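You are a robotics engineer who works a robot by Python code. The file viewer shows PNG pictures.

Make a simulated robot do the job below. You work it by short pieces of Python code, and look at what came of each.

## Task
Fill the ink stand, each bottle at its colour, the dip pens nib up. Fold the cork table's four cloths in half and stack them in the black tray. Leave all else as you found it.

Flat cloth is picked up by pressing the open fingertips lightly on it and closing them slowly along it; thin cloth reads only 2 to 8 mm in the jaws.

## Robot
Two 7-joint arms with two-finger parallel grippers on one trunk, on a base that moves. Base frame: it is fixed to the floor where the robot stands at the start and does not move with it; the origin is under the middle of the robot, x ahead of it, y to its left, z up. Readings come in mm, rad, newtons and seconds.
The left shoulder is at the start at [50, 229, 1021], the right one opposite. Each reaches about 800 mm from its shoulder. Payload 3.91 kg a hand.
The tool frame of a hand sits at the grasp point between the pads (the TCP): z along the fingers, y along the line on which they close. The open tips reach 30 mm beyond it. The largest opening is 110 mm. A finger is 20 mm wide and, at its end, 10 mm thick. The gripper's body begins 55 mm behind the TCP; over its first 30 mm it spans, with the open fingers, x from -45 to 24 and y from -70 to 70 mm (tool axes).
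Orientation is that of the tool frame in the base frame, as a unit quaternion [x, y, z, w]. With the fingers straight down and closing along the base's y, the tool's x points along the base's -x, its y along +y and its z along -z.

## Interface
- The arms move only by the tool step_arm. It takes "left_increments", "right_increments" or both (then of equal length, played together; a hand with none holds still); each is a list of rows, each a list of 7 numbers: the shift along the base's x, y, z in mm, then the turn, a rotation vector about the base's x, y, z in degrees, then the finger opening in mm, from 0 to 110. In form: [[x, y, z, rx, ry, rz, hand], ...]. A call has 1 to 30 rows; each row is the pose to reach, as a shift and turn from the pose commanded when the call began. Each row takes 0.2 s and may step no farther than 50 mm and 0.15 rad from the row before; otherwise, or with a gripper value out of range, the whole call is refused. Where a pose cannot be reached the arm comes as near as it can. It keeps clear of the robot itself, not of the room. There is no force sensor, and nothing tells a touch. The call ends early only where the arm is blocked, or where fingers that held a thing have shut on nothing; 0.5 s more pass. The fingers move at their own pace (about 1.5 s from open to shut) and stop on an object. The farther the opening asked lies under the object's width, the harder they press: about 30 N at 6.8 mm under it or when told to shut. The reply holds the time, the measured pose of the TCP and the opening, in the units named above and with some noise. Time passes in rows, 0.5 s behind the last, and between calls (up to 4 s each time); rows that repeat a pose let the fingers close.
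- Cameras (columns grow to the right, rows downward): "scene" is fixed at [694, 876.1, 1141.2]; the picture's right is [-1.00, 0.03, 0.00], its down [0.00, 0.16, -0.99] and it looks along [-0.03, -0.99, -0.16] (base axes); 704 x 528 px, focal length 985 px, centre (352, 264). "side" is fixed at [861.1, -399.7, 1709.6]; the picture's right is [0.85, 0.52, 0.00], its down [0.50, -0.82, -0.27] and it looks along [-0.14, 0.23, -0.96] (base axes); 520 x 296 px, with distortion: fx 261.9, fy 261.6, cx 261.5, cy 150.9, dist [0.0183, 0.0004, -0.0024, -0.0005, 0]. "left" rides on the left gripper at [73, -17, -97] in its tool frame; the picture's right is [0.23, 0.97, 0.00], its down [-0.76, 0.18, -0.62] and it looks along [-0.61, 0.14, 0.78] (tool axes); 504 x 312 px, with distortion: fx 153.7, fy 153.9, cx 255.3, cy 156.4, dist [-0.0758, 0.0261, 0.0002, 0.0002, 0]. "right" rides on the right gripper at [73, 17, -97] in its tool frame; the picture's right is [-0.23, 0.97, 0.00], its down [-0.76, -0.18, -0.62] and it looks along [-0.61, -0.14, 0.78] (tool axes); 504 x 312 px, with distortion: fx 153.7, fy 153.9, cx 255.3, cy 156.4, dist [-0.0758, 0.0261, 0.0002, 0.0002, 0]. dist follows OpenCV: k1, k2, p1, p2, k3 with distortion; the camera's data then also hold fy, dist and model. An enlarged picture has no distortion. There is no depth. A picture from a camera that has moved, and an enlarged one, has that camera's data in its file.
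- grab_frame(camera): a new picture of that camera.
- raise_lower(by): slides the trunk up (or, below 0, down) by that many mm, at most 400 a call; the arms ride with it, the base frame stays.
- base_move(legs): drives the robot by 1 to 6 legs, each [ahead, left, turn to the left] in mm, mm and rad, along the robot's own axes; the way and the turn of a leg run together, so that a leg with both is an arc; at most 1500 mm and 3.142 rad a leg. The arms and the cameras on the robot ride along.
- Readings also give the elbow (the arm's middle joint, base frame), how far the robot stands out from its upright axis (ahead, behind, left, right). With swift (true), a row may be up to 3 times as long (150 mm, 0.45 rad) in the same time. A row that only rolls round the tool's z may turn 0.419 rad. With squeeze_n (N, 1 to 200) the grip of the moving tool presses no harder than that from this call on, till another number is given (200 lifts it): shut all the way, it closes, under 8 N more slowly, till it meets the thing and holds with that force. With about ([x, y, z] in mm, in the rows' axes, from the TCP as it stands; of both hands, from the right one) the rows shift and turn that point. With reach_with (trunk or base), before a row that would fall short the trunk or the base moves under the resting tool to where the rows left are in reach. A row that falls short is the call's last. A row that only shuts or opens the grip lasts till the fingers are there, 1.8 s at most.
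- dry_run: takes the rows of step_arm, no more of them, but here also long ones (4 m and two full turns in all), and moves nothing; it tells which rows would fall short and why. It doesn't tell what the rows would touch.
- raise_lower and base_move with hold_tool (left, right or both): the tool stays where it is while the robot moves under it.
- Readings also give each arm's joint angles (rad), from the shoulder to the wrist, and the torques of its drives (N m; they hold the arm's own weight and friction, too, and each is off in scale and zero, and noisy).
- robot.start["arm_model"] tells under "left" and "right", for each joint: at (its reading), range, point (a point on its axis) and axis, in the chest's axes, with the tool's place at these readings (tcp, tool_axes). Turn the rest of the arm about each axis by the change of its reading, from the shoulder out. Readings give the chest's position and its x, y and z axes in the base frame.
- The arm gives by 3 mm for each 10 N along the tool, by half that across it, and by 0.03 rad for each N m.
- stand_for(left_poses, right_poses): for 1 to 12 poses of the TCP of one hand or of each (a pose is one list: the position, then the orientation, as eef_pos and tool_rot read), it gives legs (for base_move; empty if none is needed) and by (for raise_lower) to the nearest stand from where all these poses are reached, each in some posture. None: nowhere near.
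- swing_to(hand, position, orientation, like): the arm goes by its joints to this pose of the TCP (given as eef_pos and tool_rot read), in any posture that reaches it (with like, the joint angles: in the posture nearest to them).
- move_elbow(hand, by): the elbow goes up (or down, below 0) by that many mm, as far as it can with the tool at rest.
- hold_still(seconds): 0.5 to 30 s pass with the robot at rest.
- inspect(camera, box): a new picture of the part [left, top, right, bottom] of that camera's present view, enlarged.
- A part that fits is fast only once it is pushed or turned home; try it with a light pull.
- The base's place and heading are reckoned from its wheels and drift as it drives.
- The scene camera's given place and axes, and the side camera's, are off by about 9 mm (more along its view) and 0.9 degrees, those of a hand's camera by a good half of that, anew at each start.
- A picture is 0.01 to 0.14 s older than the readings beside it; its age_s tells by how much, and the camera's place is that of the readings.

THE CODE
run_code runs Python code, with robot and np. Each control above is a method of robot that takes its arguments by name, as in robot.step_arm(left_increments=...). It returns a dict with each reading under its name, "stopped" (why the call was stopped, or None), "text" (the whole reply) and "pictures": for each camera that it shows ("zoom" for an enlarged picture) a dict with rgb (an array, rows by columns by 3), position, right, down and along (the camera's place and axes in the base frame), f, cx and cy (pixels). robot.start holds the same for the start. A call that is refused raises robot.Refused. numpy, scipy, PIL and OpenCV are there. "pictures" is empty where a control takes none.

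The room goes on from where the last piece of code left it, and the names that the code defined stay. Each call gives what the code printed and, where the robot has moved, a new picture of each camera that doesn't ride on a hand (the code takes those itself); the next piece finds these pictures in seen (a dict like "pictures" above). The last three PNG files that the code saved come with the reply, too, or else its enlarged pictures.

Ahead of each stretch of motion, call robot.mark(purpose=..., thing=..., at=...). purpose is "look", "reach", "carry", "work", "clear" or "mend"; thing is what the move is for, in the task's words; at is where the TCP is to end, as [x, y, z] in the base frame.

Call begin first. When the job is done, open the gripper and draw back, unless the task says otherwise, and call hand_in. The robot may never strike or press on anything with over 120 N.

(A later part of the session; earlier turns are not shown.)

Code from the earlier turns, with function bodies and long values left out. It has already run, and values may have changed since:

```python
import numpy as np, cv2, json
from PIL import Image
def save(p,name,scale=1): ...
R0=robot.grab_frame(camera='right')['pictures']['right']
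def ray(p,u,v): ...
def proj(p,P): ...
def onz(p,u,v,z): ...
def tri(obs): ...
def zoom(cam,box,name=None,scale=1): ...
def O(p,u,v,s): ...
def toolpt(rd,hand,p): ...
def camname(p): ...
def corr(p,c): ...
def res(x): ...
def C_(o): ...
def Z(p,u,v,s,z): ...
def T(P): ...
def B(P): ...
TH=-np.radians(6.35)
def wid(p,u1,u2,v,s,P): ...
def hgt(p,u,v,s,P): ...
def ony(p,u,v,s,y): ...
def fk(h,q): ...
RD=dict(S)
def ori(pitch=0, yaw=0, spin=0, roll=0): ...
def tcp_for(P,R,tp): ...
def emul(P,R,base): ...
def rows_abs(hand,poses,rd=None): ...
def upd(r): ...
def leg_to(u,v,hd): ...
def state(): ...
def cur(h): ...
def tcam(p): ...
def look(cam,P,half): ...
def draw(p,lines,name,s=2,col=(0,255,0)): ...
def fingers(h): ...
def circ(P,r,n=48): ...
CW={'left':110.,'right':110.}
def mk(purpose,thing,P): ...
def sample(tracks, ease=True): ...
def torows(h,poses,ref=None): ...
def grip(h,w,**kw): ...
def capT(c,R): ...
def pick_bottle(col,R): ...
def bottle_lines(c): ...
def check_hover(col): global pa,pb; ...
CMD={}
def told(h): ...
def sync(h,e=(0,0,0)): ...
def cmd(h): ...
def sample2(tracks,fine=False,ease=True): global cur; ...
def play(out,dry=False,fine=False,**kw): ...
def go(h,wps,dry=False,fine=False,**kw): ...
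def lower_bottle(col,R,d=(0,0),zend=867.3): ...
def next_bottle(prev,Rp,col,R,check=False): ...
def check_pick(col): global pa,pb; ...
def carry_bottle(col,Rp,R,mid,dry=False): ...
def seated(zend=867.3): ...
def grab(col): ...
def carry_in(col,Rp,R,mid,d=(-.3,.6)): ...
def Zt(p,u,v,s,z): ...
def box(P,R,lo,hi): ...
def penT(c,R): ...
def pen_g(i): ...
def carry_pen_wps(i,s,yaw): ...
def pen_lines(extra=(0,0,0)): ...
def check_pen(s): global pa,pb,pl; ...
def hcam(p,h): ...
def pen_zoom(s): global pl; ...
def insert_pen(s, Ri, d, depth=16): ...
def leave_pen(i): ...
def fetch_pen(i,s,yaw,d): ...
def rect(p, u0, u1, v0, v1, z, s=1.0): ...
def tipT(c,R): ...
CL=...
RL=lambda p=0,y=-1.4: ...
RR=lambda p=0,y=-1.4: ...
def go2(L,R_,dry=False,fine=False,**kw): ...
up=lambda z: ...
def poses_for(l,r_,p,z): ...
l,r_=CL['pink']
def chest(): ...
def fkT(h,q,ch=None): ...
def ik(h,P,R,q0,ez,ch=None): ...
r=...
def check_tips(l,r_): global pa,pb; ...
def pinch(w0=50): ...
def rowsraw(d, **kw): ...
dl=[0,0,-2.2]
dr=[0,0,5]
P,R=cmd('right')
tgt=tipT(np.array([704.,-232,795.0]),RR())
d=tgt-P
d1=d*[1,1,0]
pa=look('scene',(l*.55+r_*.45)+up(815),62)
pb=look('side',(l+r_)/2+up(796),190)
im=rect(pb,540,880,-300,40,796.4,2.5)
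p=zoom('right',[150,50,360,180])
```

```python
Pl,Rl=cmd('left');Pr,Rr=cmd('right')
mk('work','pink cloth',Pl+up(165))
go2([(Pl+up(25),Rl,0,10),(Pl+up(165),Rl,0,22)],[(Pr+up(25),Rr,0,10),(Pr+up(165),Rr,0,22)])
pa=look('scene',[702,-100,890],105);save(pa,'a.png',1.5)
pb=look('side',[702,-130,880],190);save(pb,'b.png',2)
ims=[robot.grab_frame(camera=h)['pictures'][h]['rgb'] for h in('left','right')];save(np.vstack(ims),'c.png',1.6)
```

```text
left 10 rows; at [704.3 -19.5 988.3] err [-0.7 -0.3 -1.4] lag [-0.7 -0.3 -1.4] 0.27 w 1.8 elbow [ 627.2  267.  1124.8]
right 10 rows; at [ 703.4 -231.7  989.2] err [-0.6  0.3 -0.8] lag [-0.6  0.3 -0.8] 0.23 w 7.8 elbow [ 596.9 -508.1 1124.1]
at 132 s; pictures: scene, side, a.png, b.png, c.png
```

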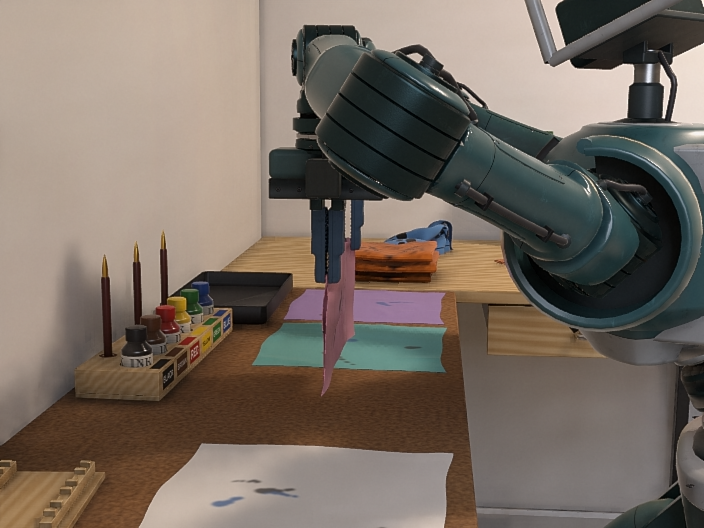

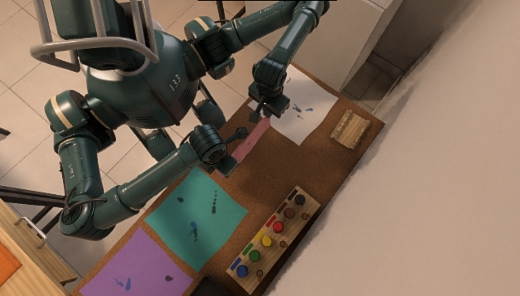

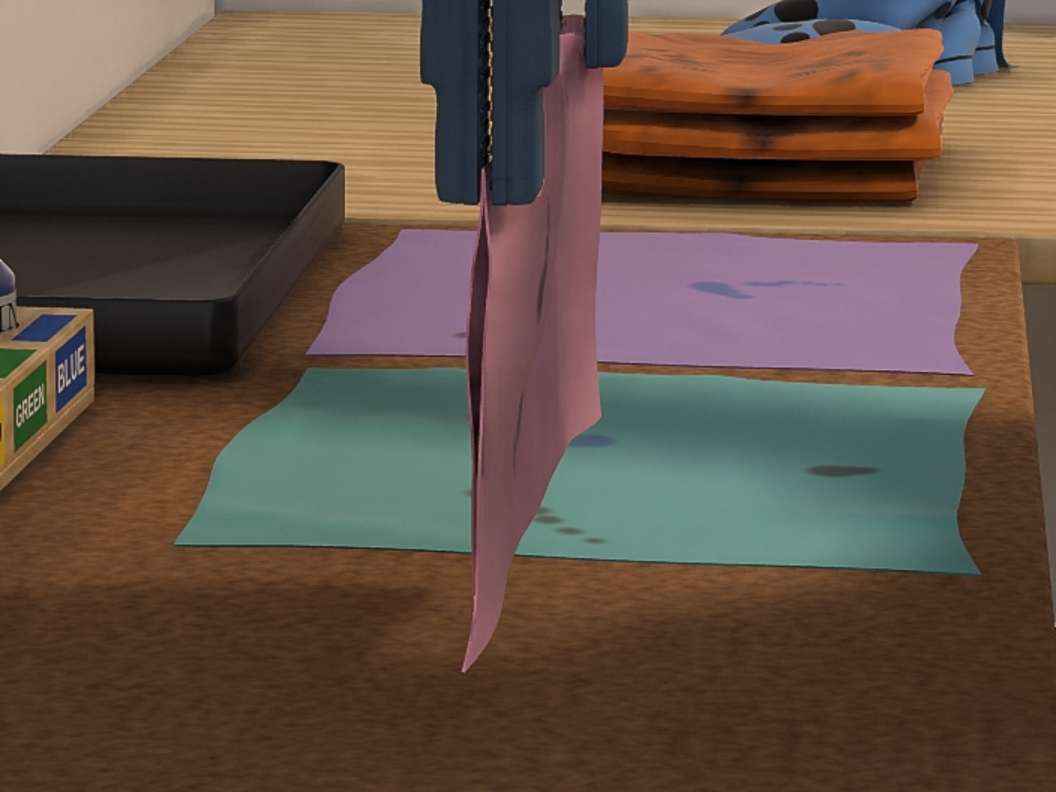

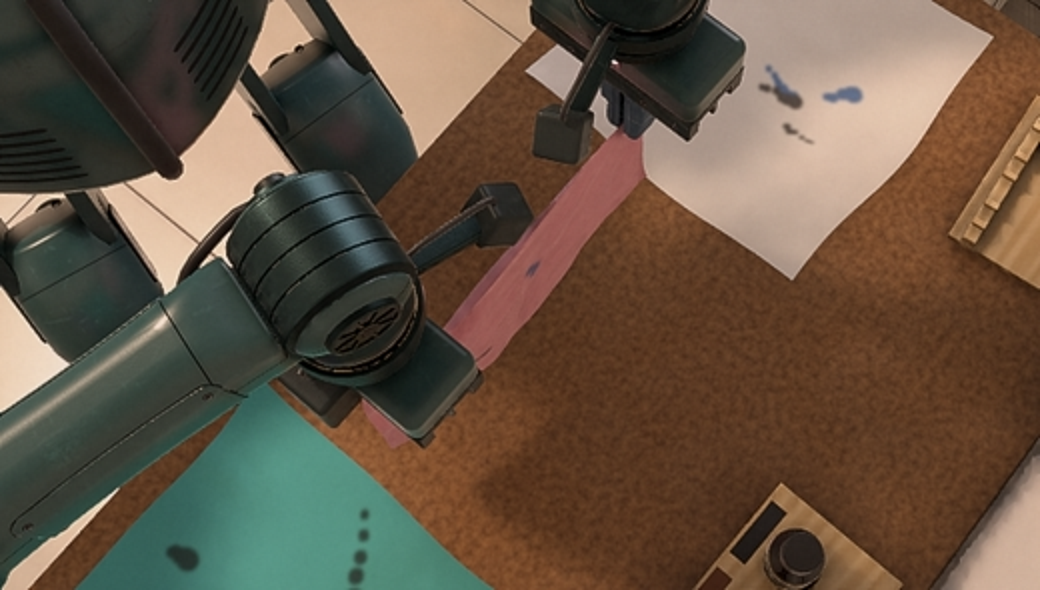

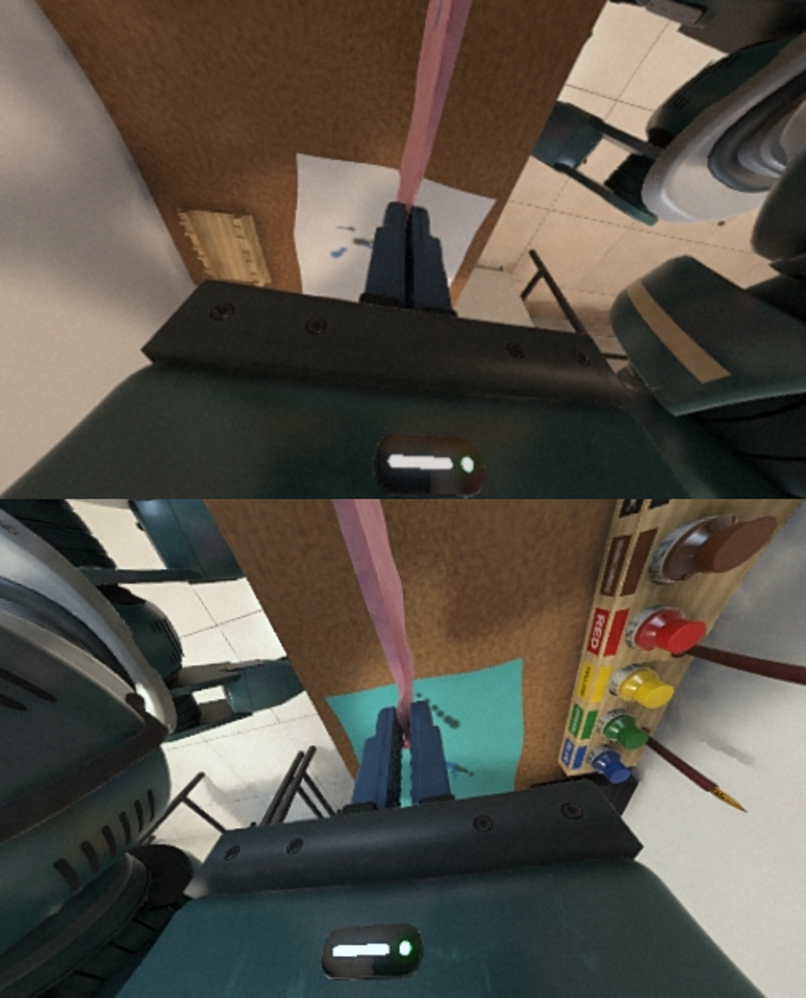

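```python
hl=hcam(robot.grab_frame(camera='left')['pictures']['left'],'left');hr=hcam(robot.grab_frame(camera='right')['pictures']['right'],'right')
print('left leg foot',onz(hl,533/1.6,252/1.6,0),'right legs',onz(hr,203/1.6,(774-499)/1.6,0),onz(hr,301/1.6,(752-499)/1.6,0),onz(hr,313/1.6,(747-499)/1.6,0))
r0=dict(R0) 
for k in('position','right','down','along'): r0[k]=T(R0[k])
print('table feet from start picture',onz(r0,394/2,209/2,0),onz(r0,694/2,178/2,0),onz(r0,424/2,298/2,0))
def lay_wps(sep,zf=800,uend=889,vl=-547,shift=(0,0,0),du_r=5,dz_r=-4):
    out={'left':[],'right':[]}
    for h,Rf,o in(('left',RL,np.array([0,vl,0.])),('right',RR,np.array([du_r*.5,vl-sep,dz_r]))):
        for (u,z,p,st) in[(uend+60,zf+160,28,30),(uend+106,zf+142,35,16),(uend+108,zf+111,35,10),(uend+54,zf+58,28,12),(uend,zf+5,19,10)]:
            R=Rf(p,0);oo=o*[1,1,1 if z>zf+50 else 0];out[h].append((tipT(np.array([u,0,z])+oo+shift,R),R,0,st))
    return out
w=lay_wps(212.5,shift=(0,280,0));go2(w['left'],w['right'],dry=True)
```

```text
left leg foot [-166.2  600.9    0. ] right legs [-853.8 -863.9    0. ] [-115.  -858.9    0. ] [ -27.6 -843.1    0. ]
table feet from start picture [ 576.9 -767.5    0. ] [593.4 248.7   0. ] [ 956.5 -771.9    0. ]
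32 rows: every row is in reach
at 132 s; pictures: scene, side
```

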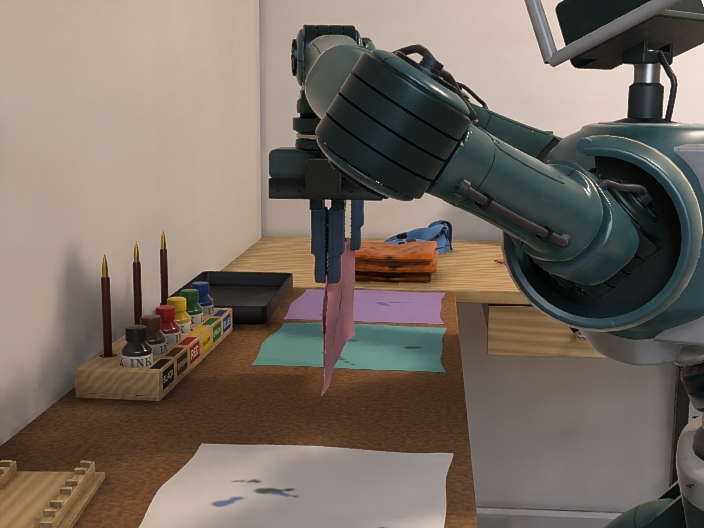

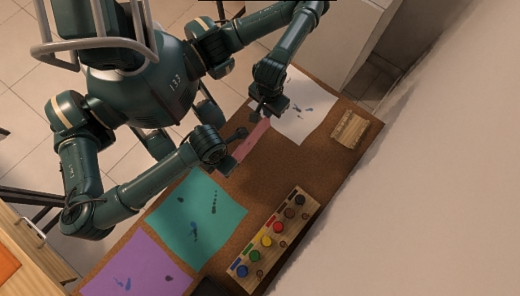

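```python
def base_pose():
    x,y,h=RD['robot x, y, heading'];return T([x,y,0]),np.degrees(h-TH)
def drive(u,v,hd):
    lag={h:told(h)[0]-CMD[h][0] for h in CMD};rl={h:told(h)[1].inv()*CMD[h][1] for h in CMD}
    r=upd(robot.base_move(legs=[leg_to(u,v,hd)]))
    for h in CMD: P,R=told(h);CMD[h]=(P-lag[h],R*rl[h])
    state()
mk('carry','pink cloth',[889,-547,835])
drive(337.5,-445,-15.9)
pa=look('scene',[702,-400,940],70);draw(pa,fingers('left')+fingers('right'),'a.png',1.5)
pb=look('side',[702,-400,950],190);draw(pb,fingers('left')+fingers('right'),'b.png',2)
def tray_lines(): return [np.array([[850,-513,825],[1016,-513,825],[1016,-802,825],[850,-802,825],[850,-513,825]])]
def dense(L,n=12): return [np.concatenate([np.linspace(a,b,n) for a,b in zip(x[:-1],x[1:])]) for x in L]
hr=hcam(zoom('right',[300,40,504,200]),'right');draw(hr,dense(tray_lines()),'c.png',2)
```

```text
t 134.8 base [ 339.  -450.2] -15.7 chest z 1021.5
left tcp [ 701.6 -301.8  990.7] yaw,-pitch,roll [89.2  0.7  0.1] w 1.8 elbow [ 625.6  -14.8 1125. ] q [2.35, 1.12, -1.84, 2.22, -1.03, 1.72, -0.22]
right tcp [ 698.  -512.6  988.5] yaw,-pitch,roll [-91.2   0.1  -0.5] w 7.8 elbow [ 597.  -790.8 1124. ] q [1.9, 0.15, -1.42, 1.65, -1.22, 1.73, -0.27]
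at 135 s; pictures: scene, side, a.png, b.png, c.png
```

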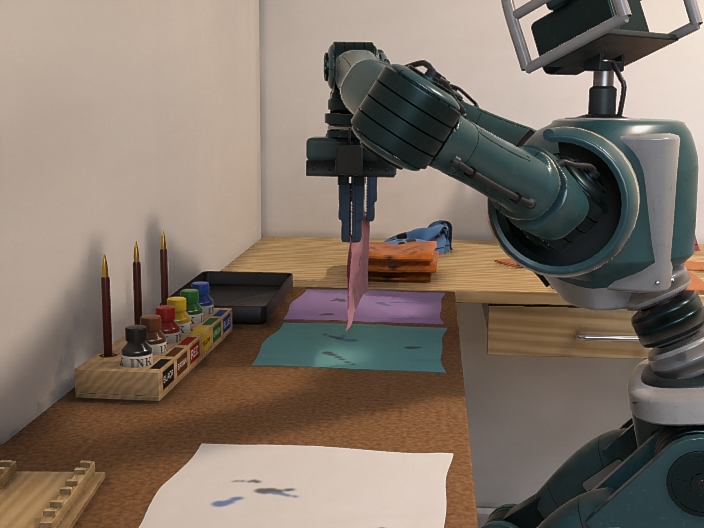

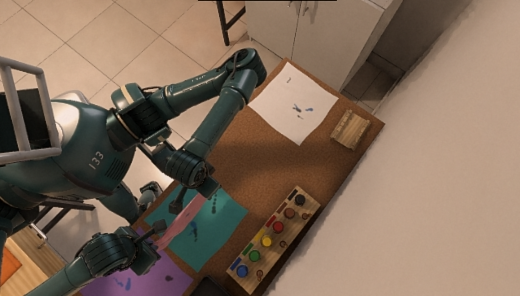

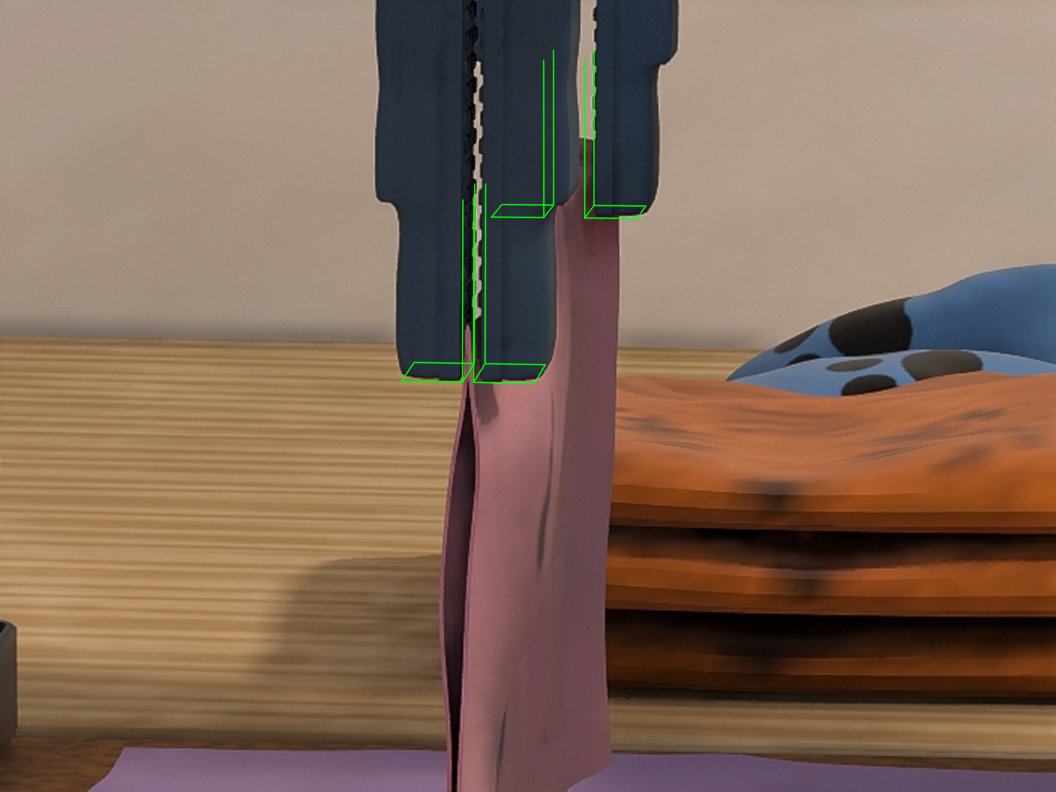

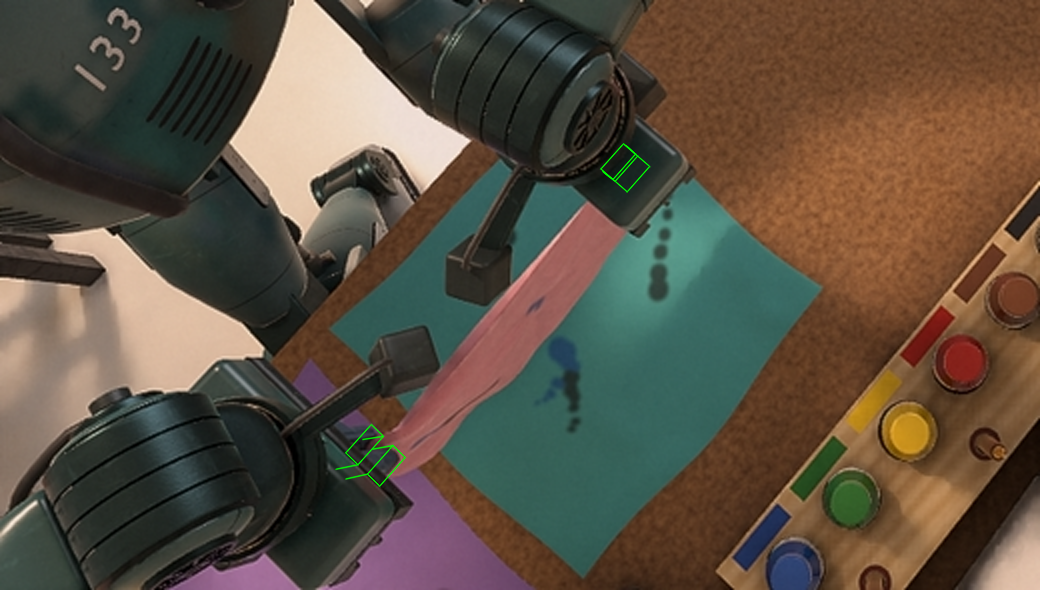

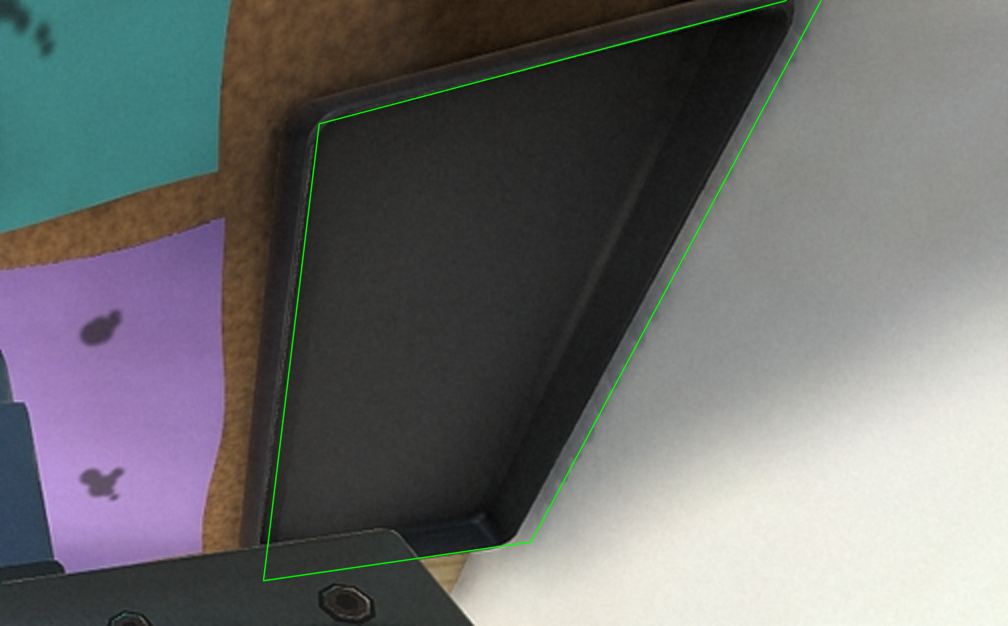

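```python
r=robot.grab_frame(camera='side');print([k for k in r]);upd(r);state()
ps=look('side',[880,-530,825],50);pt=tcam(zoom('scene',[155,255,300,330]))
def rr(u0,u1,v0,v1,z,rad=10):
    pts=[]
    for (cu,cv,a0) in[(u1-rad,v1-rad,0),(u0+rad,v1-rad,90),(u0+rad,v0+rad,180),(u1-rad,v0+rad,270)]:
        for a in np.radians(np.linspace(a0,a0+90,6)): pts.append([cu+rad*np.cos(a),cv+rad*np.sin(a),z])
    return np.array(pts+pts[:1])
L=[rr(850,1016,-803,-512,825)]
draw(ps,dense(L),'a.png',2);draw(pt,L+[rr(858,1008,-795,-520,799,6)],'b.png',2)
```

```text
['stopped', 'text', 'taken', 'pictures']
t 134.8 base [ 339.  -450.2] -15.7 chest z 1021.5
left tcp [ 701.6 -301.8  990.7] yaw,-pitch,roll [89.2  0.7  0.1] w 1.8 elbow [ 625.6  -14.8 1125. ] q [2.35, 1.12, -1.84, 2.22, -1.03, 1.72, -0.22]
right tcp [ 698.  -512.6  988.5] yaw,-pitch,roll [-91.2   0.1  -0.5] w 7.8 elbow [ 597.  -790.8 1124. ] q [1.9, 0.15, -1.42, 1.65, -1.22, 1.73, -0.27]
at 135 s; pictures: a.png, b.png
```

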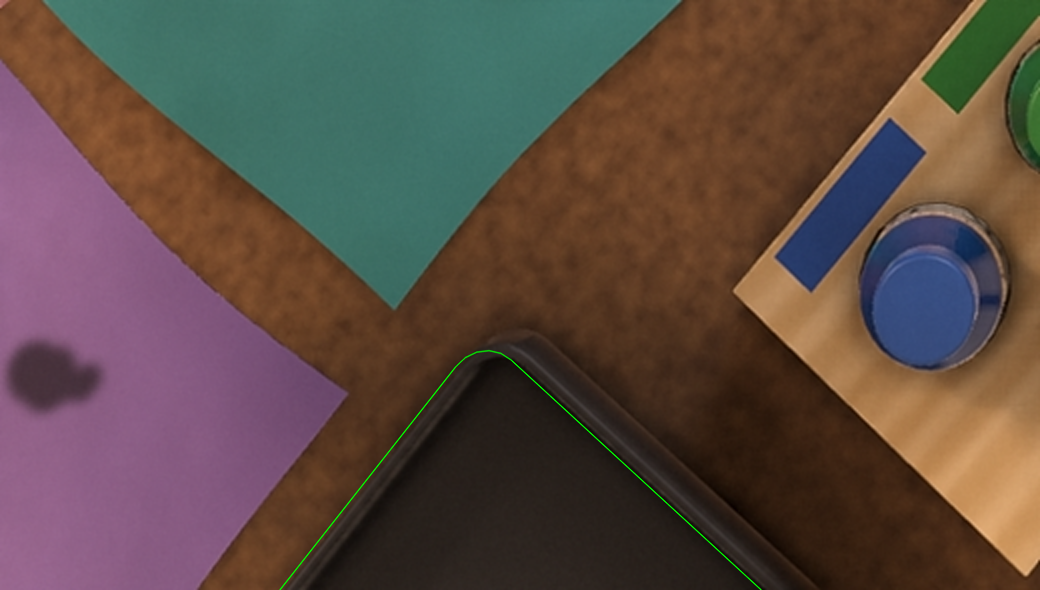

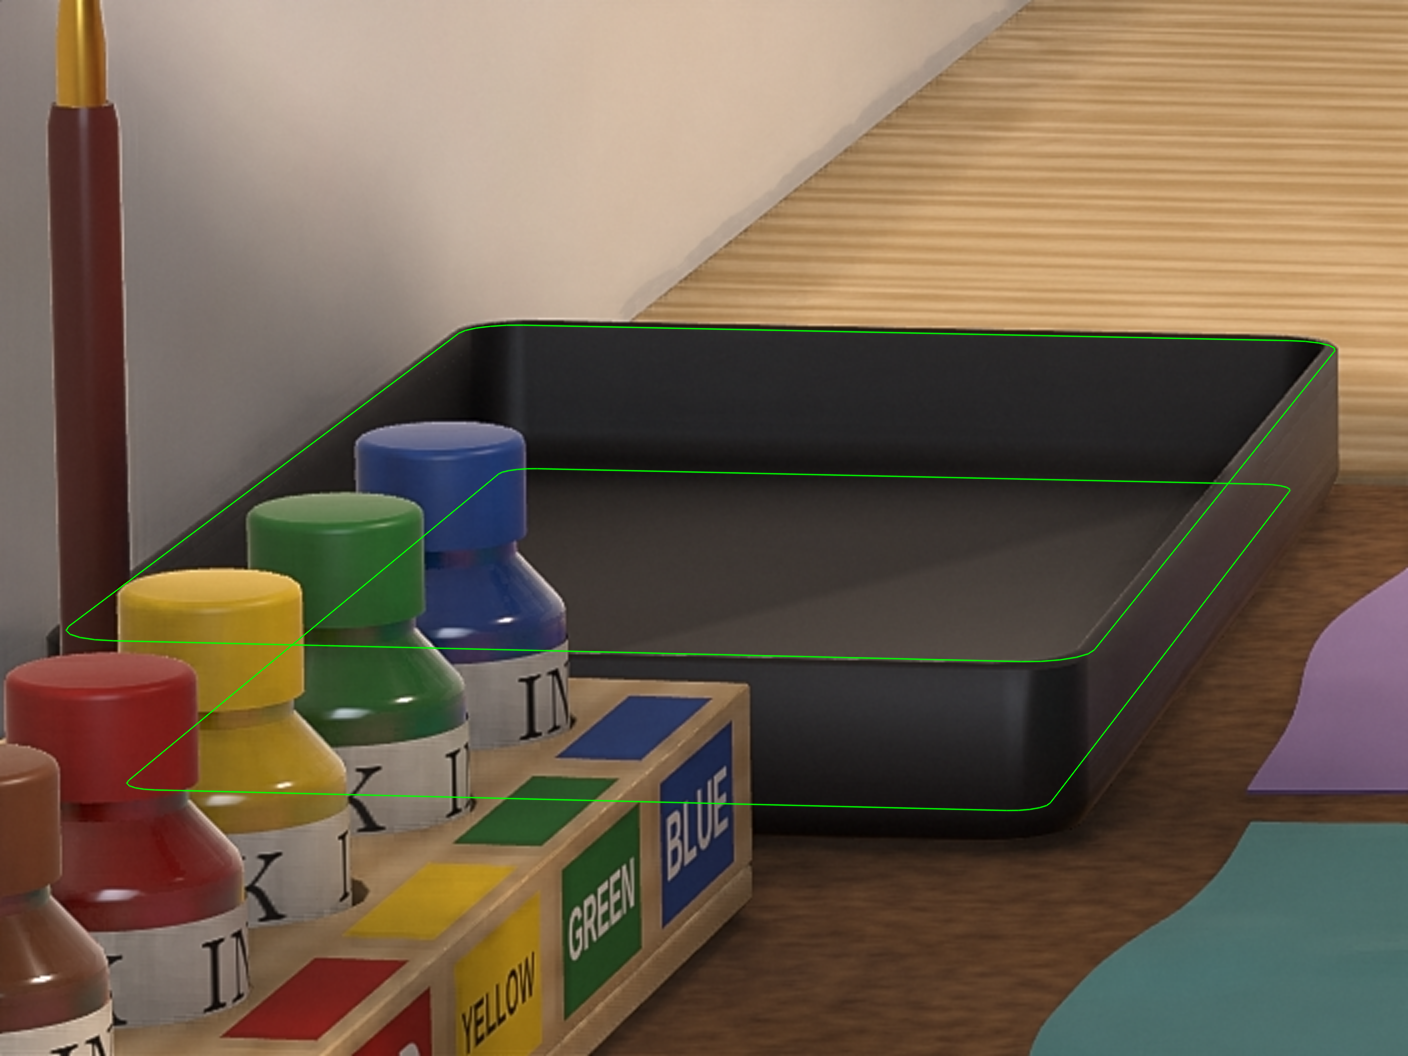

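```python
def tray_wps(sep,zf,vl,uend=889,du_r=3,dz_r=-4,L=113):
    out={'left':[],'right':[]}
    for h,Rf,o in(('left',RL,np.array([0,vl,0.])),('right',RR,np.array([du_r,vl-sep,dz_r]))):
        for (u,z,p,st) in[(uend+45,962,27,28),(uend+L-9,zf+L+22,35,14),(uend+L-6,zf+L-2,35,9),(uend+(L-6)/2,zf+L/2+2,28,11),(uend,zf+5,19,10)]:
            R=Rf(p,0);oo=o*[1,1,1 if z>zf+40 else 0];out[h].append((tipT(np.array([u,0,z])+oo,R),R,0,st))
    return out
sep=float(cmd('left')[0][1]-cmd('right')[0][1]);print(sep)
W=tray_wps(sep,799.5,-546)
def via(u,vl,z,p,sep):
    return [(tipT(np.array([u,vl,z]),RL(p,0)),RL(p,0),0,30)],[(tipT(np.array([u,vl-sep,z]),RR(p,0)),RR(p,0),0,30)]
a,b=via(795,-490,965,10,sep)
r=go2(a+W['left'],b+W['right'],dry=True);assert 'every row' in r['text']
go2(a+W['left'][:2],b+W['right'][:2])
TR=[rr(853,1015,-802,-513,825,8)]
def check_tray(extra=[]):
    global pa,pb
    pa=tcam(zoom('scene',[130,200,305,331]));draw(pa,TR+fingers('left')+fingers('right')+extra,'a.png',1.6)
    ims=[]
    for h in('left','right'):
        p=hcam(robot.grab_frame(camera=h)['pictures'][h],h);ims.append(draw(p,dense(TR),None,2)[:440])
    Image.fromarray(np.vstack(ims)).save('b.png')
check_tray()
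```

```text
212.69660470287693
34 rows: every row is in reach
left 18 rows; at [ 975.3 -546.4  957.5] err [-0.5 -0.4 -1.6] lag [-0.5 -0.4 -1.6] 0.42 w 1.8 elbow [ 726.6 -282.5 1149.9]
right 18 rows; at [ 978.  -758.5  954.3] err [-0.8  0.2 -0.8] lag [-0.8  0.2 -0.8] 0.26 w 7.5 elbow [ 583.7 -852.7 1056.1]
at 139 s; pictures: scene, side, a.png, b.png
```

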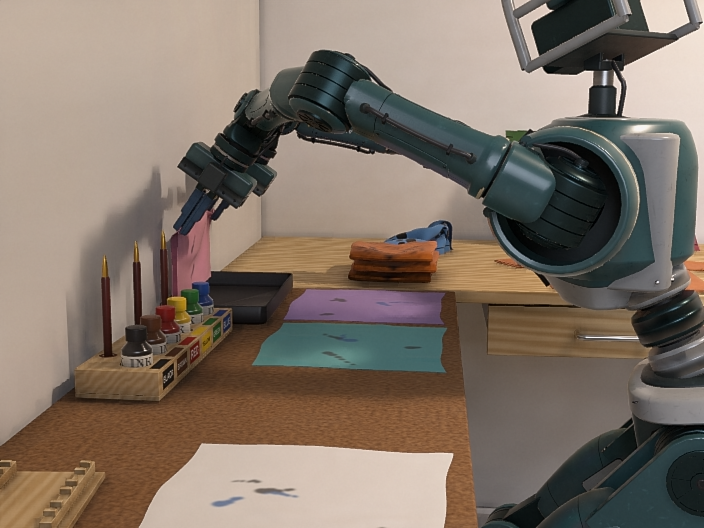

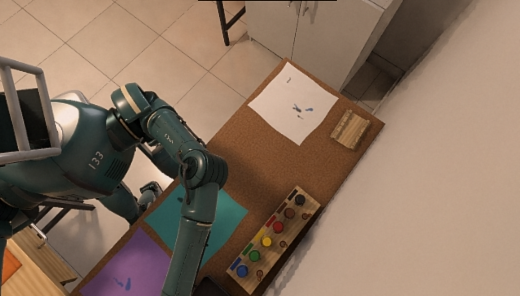

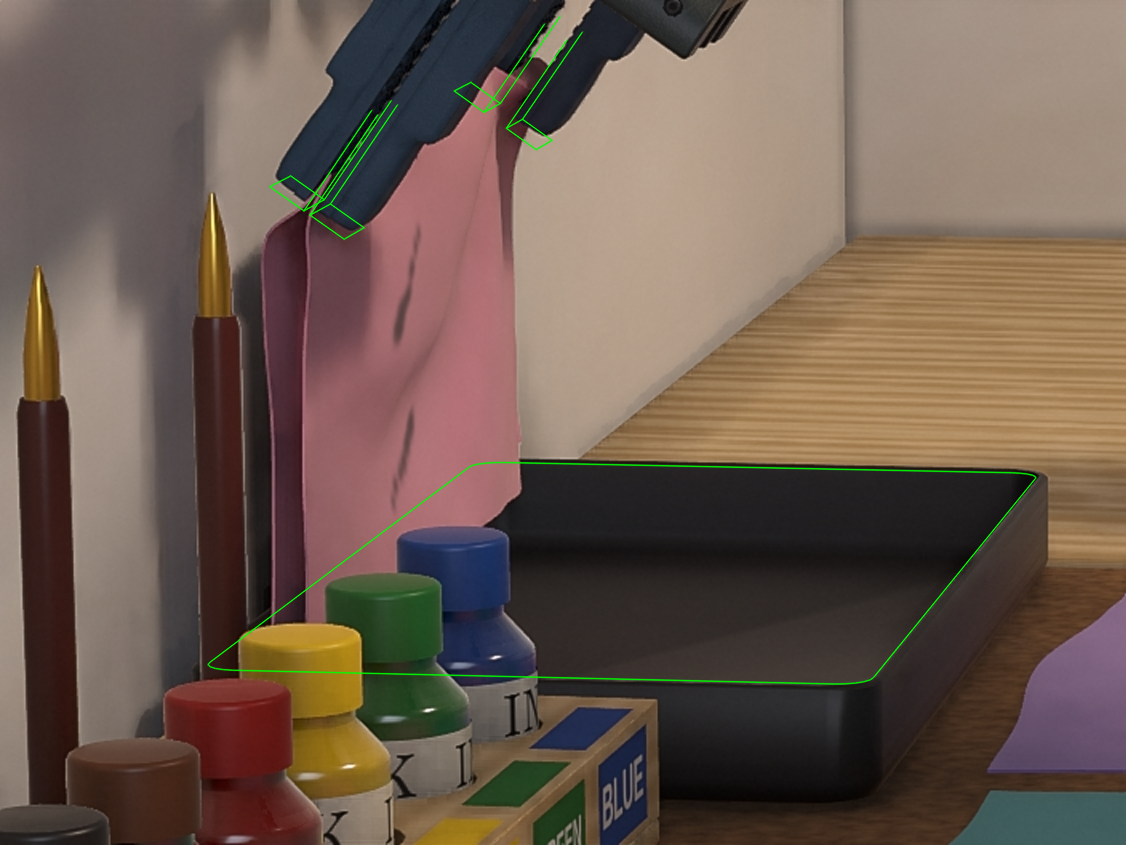

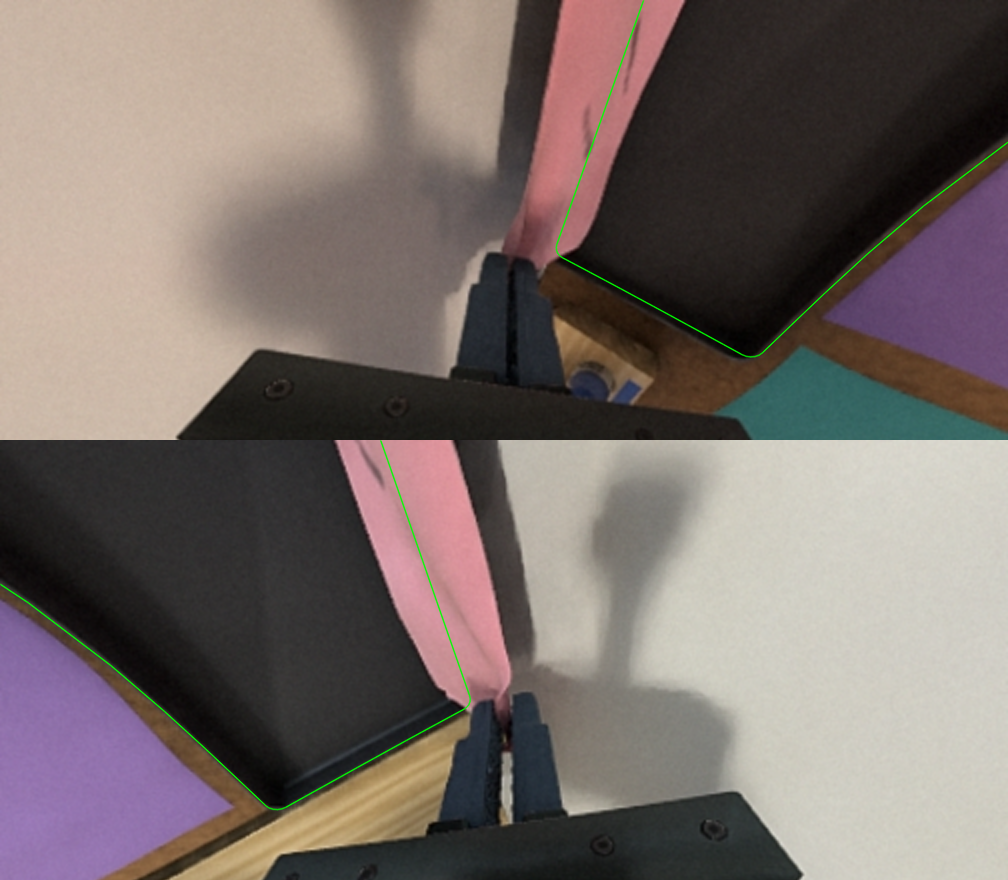

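```python
DT={'left':np.array([-1.3,0,1.]),'right':np.array([-2.5,0,2.])}
def lay(sep,zf,vl,L=113,uend=886,utouch=1002,du_r=3,dz_r=-4,pend=17):
    out={'left':[],'right':[]}
    for h,Rf,o in(('left',RL,np.array([0,vl,0.])),('right',RR,np.array([du_r,vl-sep,dz_r]))):
        for (u,z,p,st) in[(utouch-45,962,27,28),(utouch-5,zf+L+20,35,14),(utouch,zf+L-1,35,9),((utouch+uend)/2,zf+L/2+3,27,11),(uend,zf+5,pend,10)]:
            R=Rf(p,0);oo=o*[1,1,1 if z>zf+40 else 0];out[h].append((tipT(np.array([u,0,z])+oo-DT[h],R),R,0,st))
    return out
W=lay(sep,799.5,-546)
mk('carry','pink cloth',W['left'][-1][0])
go2(W['left'][2:],W['right'][2:]);check_tray()
```

```text
left 19 rows; at [ 877.9 -546.4  830.6] err [-0.6 -0.4 -1.6] lag [-0.6 -0.4 -1.6] 0.36 w 1.8 elbow [ 743.4 -270.3 1106. ]
right 19 rows; at [ 881.8 -758.9  830.3] err [-0.9 -0.2 -0.9] lag [-0.9 -0.2 -0.9] 0.49 w 7.8 elbow [ 553.4 -895.2 1017.1]
code13:18: RuntimeWarning: invalid value encountered in cast
  cv2.polylines(im,[np.round(uv*16).astype(np.int32)],False,col,1,cv2.LINE_AA,4)
at 144 s; pictures: scene, side, a.png, b.png
```

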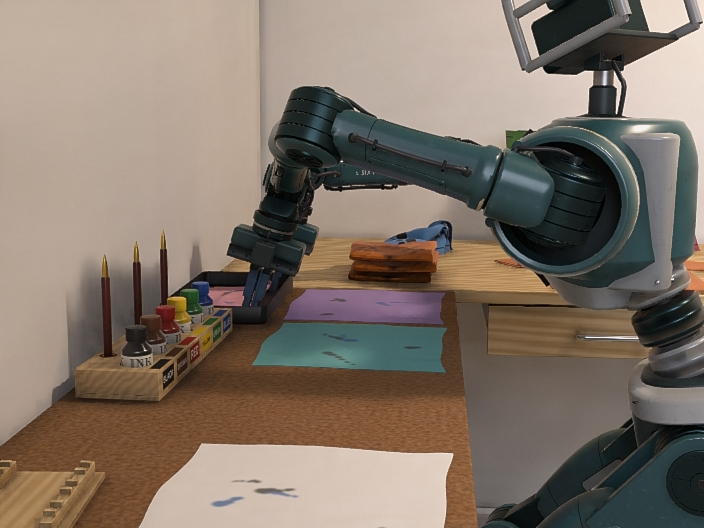

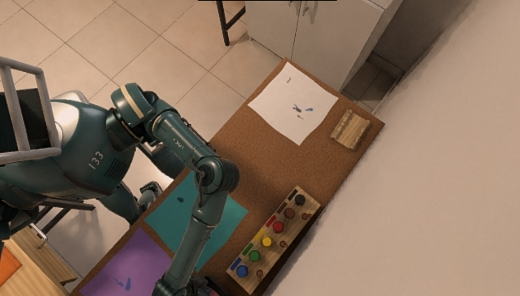

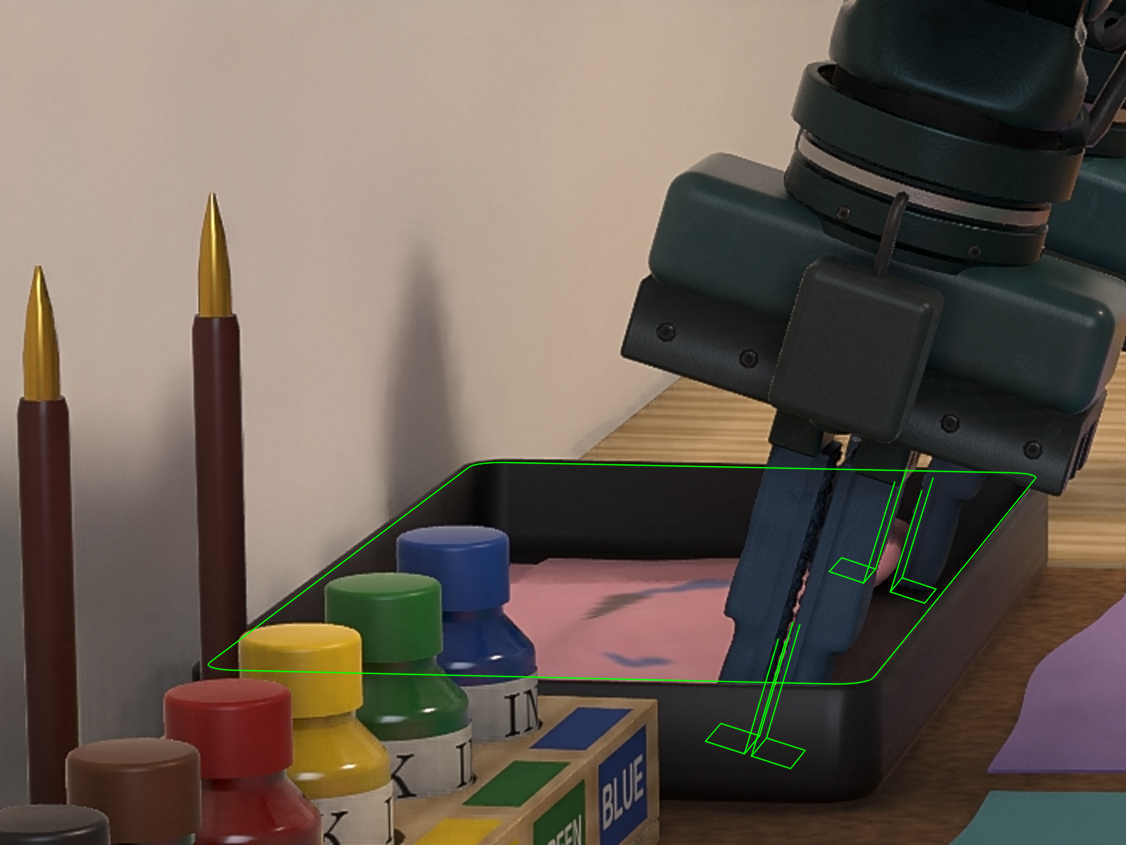

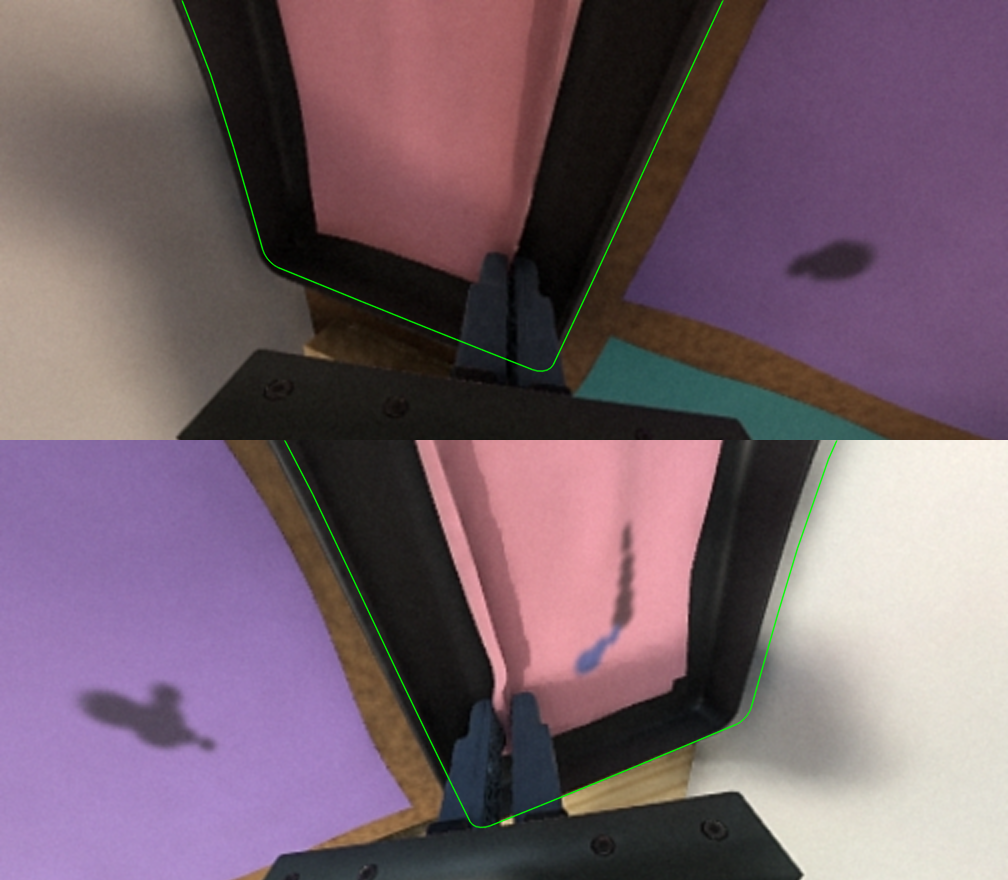

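```python
def tipnow(h):
    P,R=cmd(h);return P+R.apply([0,0,30])
def leave_tray(nxt,zh=806,w0=50):
    out={}
    for h,Rf,c,wo in(('left',RL,nxt[0],15),('right',RR,nxt[1],19)):
        t=tipnow(h);R=cmd(h)[1]
        out[h]=[(tipT(t+[-5,0,11],R),R,wo,7),(tipT(t+[-17,0,38],R),R,wo+4,14)]
        if c is not None:
            m=(t+c)/2;m[2]=872
            out[h]+=[(tipT(m,Rf(7)),Rf(7),w0-8,32),(tipT(c+up(838)+[6,0,0],Rf()),Rf(),w0,28),(tipT(c+up(zh),Rf()),Rf(),w0,14)]
    return out
def release(name):
    mk('clear',name+' cloth',cmd('left')[0]+[-17,0,38])
    rowsraw({'left':[([0,0,0],15)],'right':[([0,0,0],19)]})
l,r_=CL['violet'];r_=r_+[0,4,0]
Wv=leave_tray((l,r_))
r=go2(Wv['left'],Wv['right'],dry=True);assert 'every row' in r['text']
release('pink');mk('reach','violet cloth',tipT(l+up(796),RL()));go2(Wv['left'],Wv['right'])
check_tips(l,r_)
pc=tcam(zoom('scene',[165,245,305,335]));draw(pc,TR,'c.png',1.6)
```

```text
14 rows: every row is in reach
t 144.1 widths 14.6 18.7 lag [-0.5 -0.2 -0.2] [-1.1  0.3  0.8]
left 14 rows; at [ 703.4 -565.9  834.4] err [-1.  -0.9 -1.6] lag [-1.  -0.9 -1.6] 0.24 w 50.2 elbow [ 738.7 -281.9 1120.1]
right 14 rows; at [ 698.3 -785.8  835. ] err [-0.7  0.2 -1. ] lag [-0.7  0.2 -1. ] 0.33 w 50.2 elbow [ 454.9 -968.6 1025.1]
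at 147 s; pictures: scene, side, a.png, b.png, c.png
```

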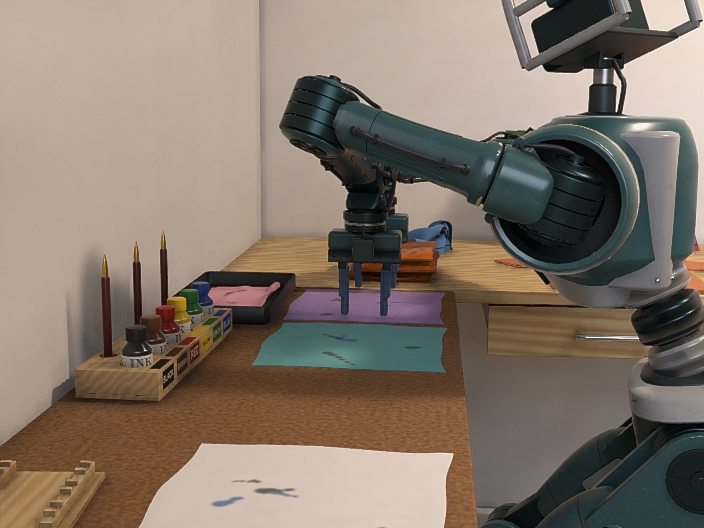

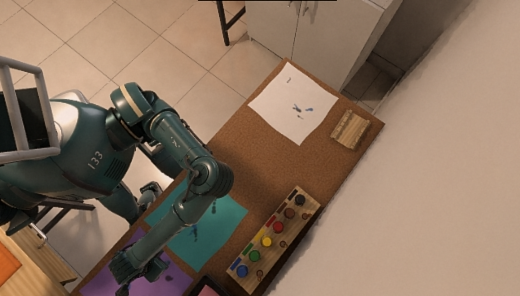

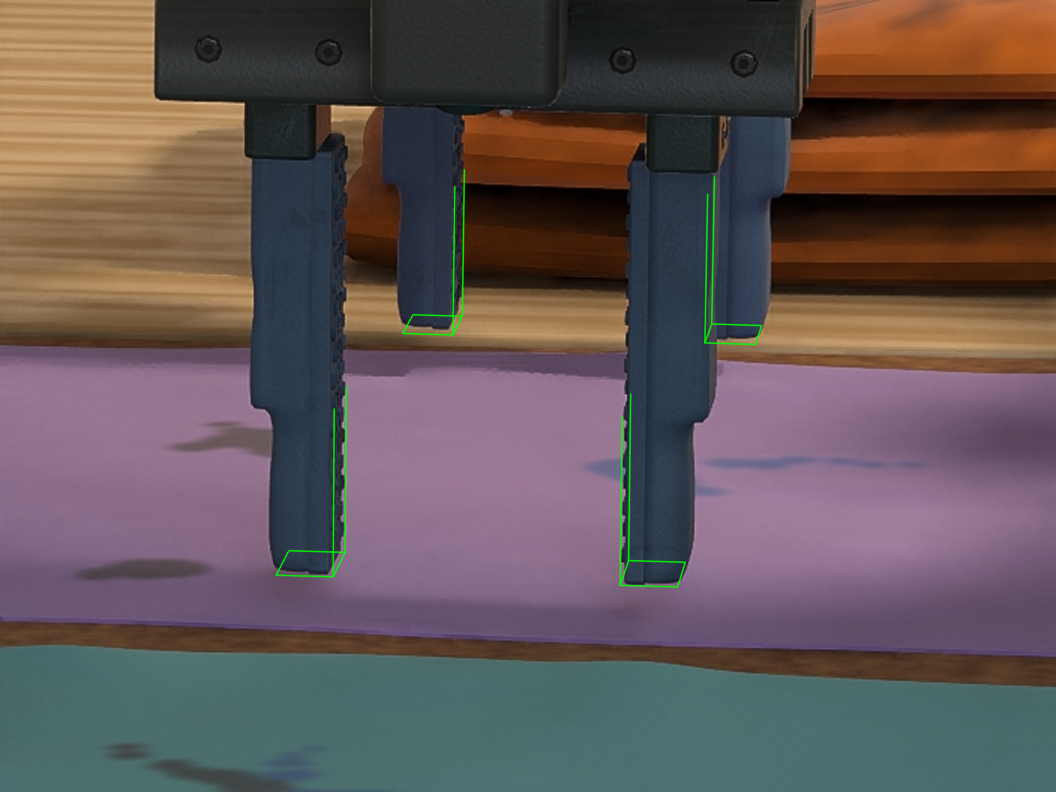

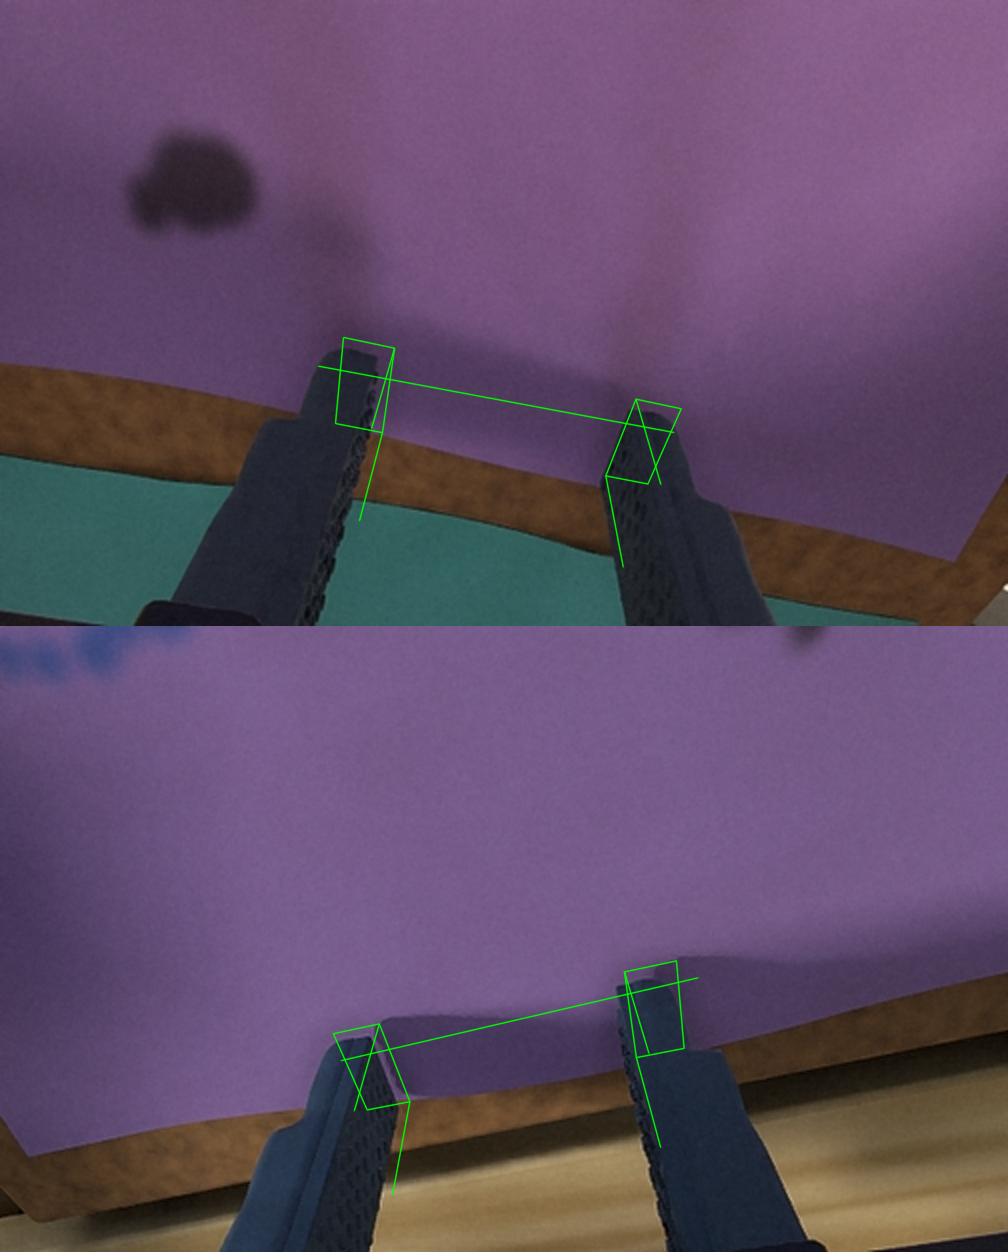

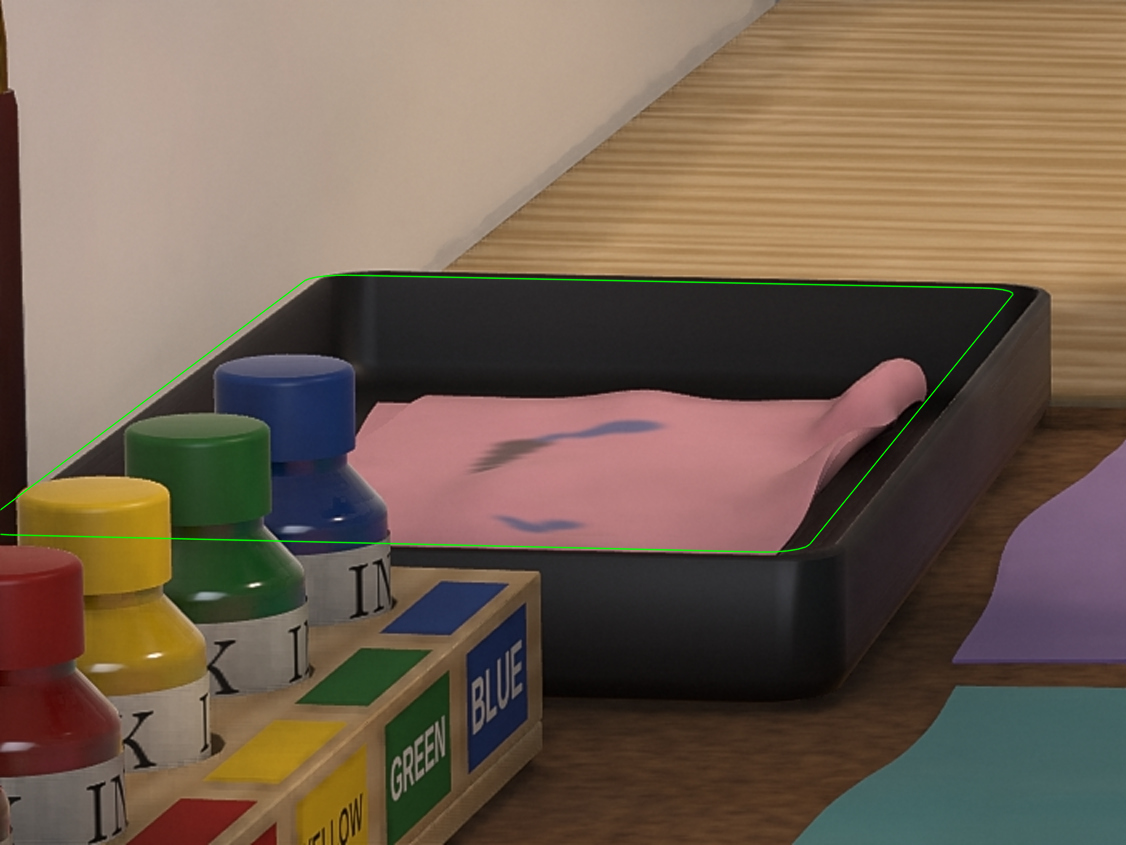

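```python
pa=tcam(zoom('scene',[235,262,305,315]));save(pa,'a.png',1.5)
ps=look('side',[880,-530,825],50);draw(ps,dense([rr(850,1018,-805,-510,825)]),'b.png',2)
ims=[]
for h in('left','right'):
    p=hcam(robot.grab_frame(camera=h)['pictures'][h],h);ims.append(draw(p,[],None,2)[:440])
Image.fromarray(np.vstack(ims)).save('c.png')
```

```text
at 147 s; pictures: a.png, b.png, c.png
```

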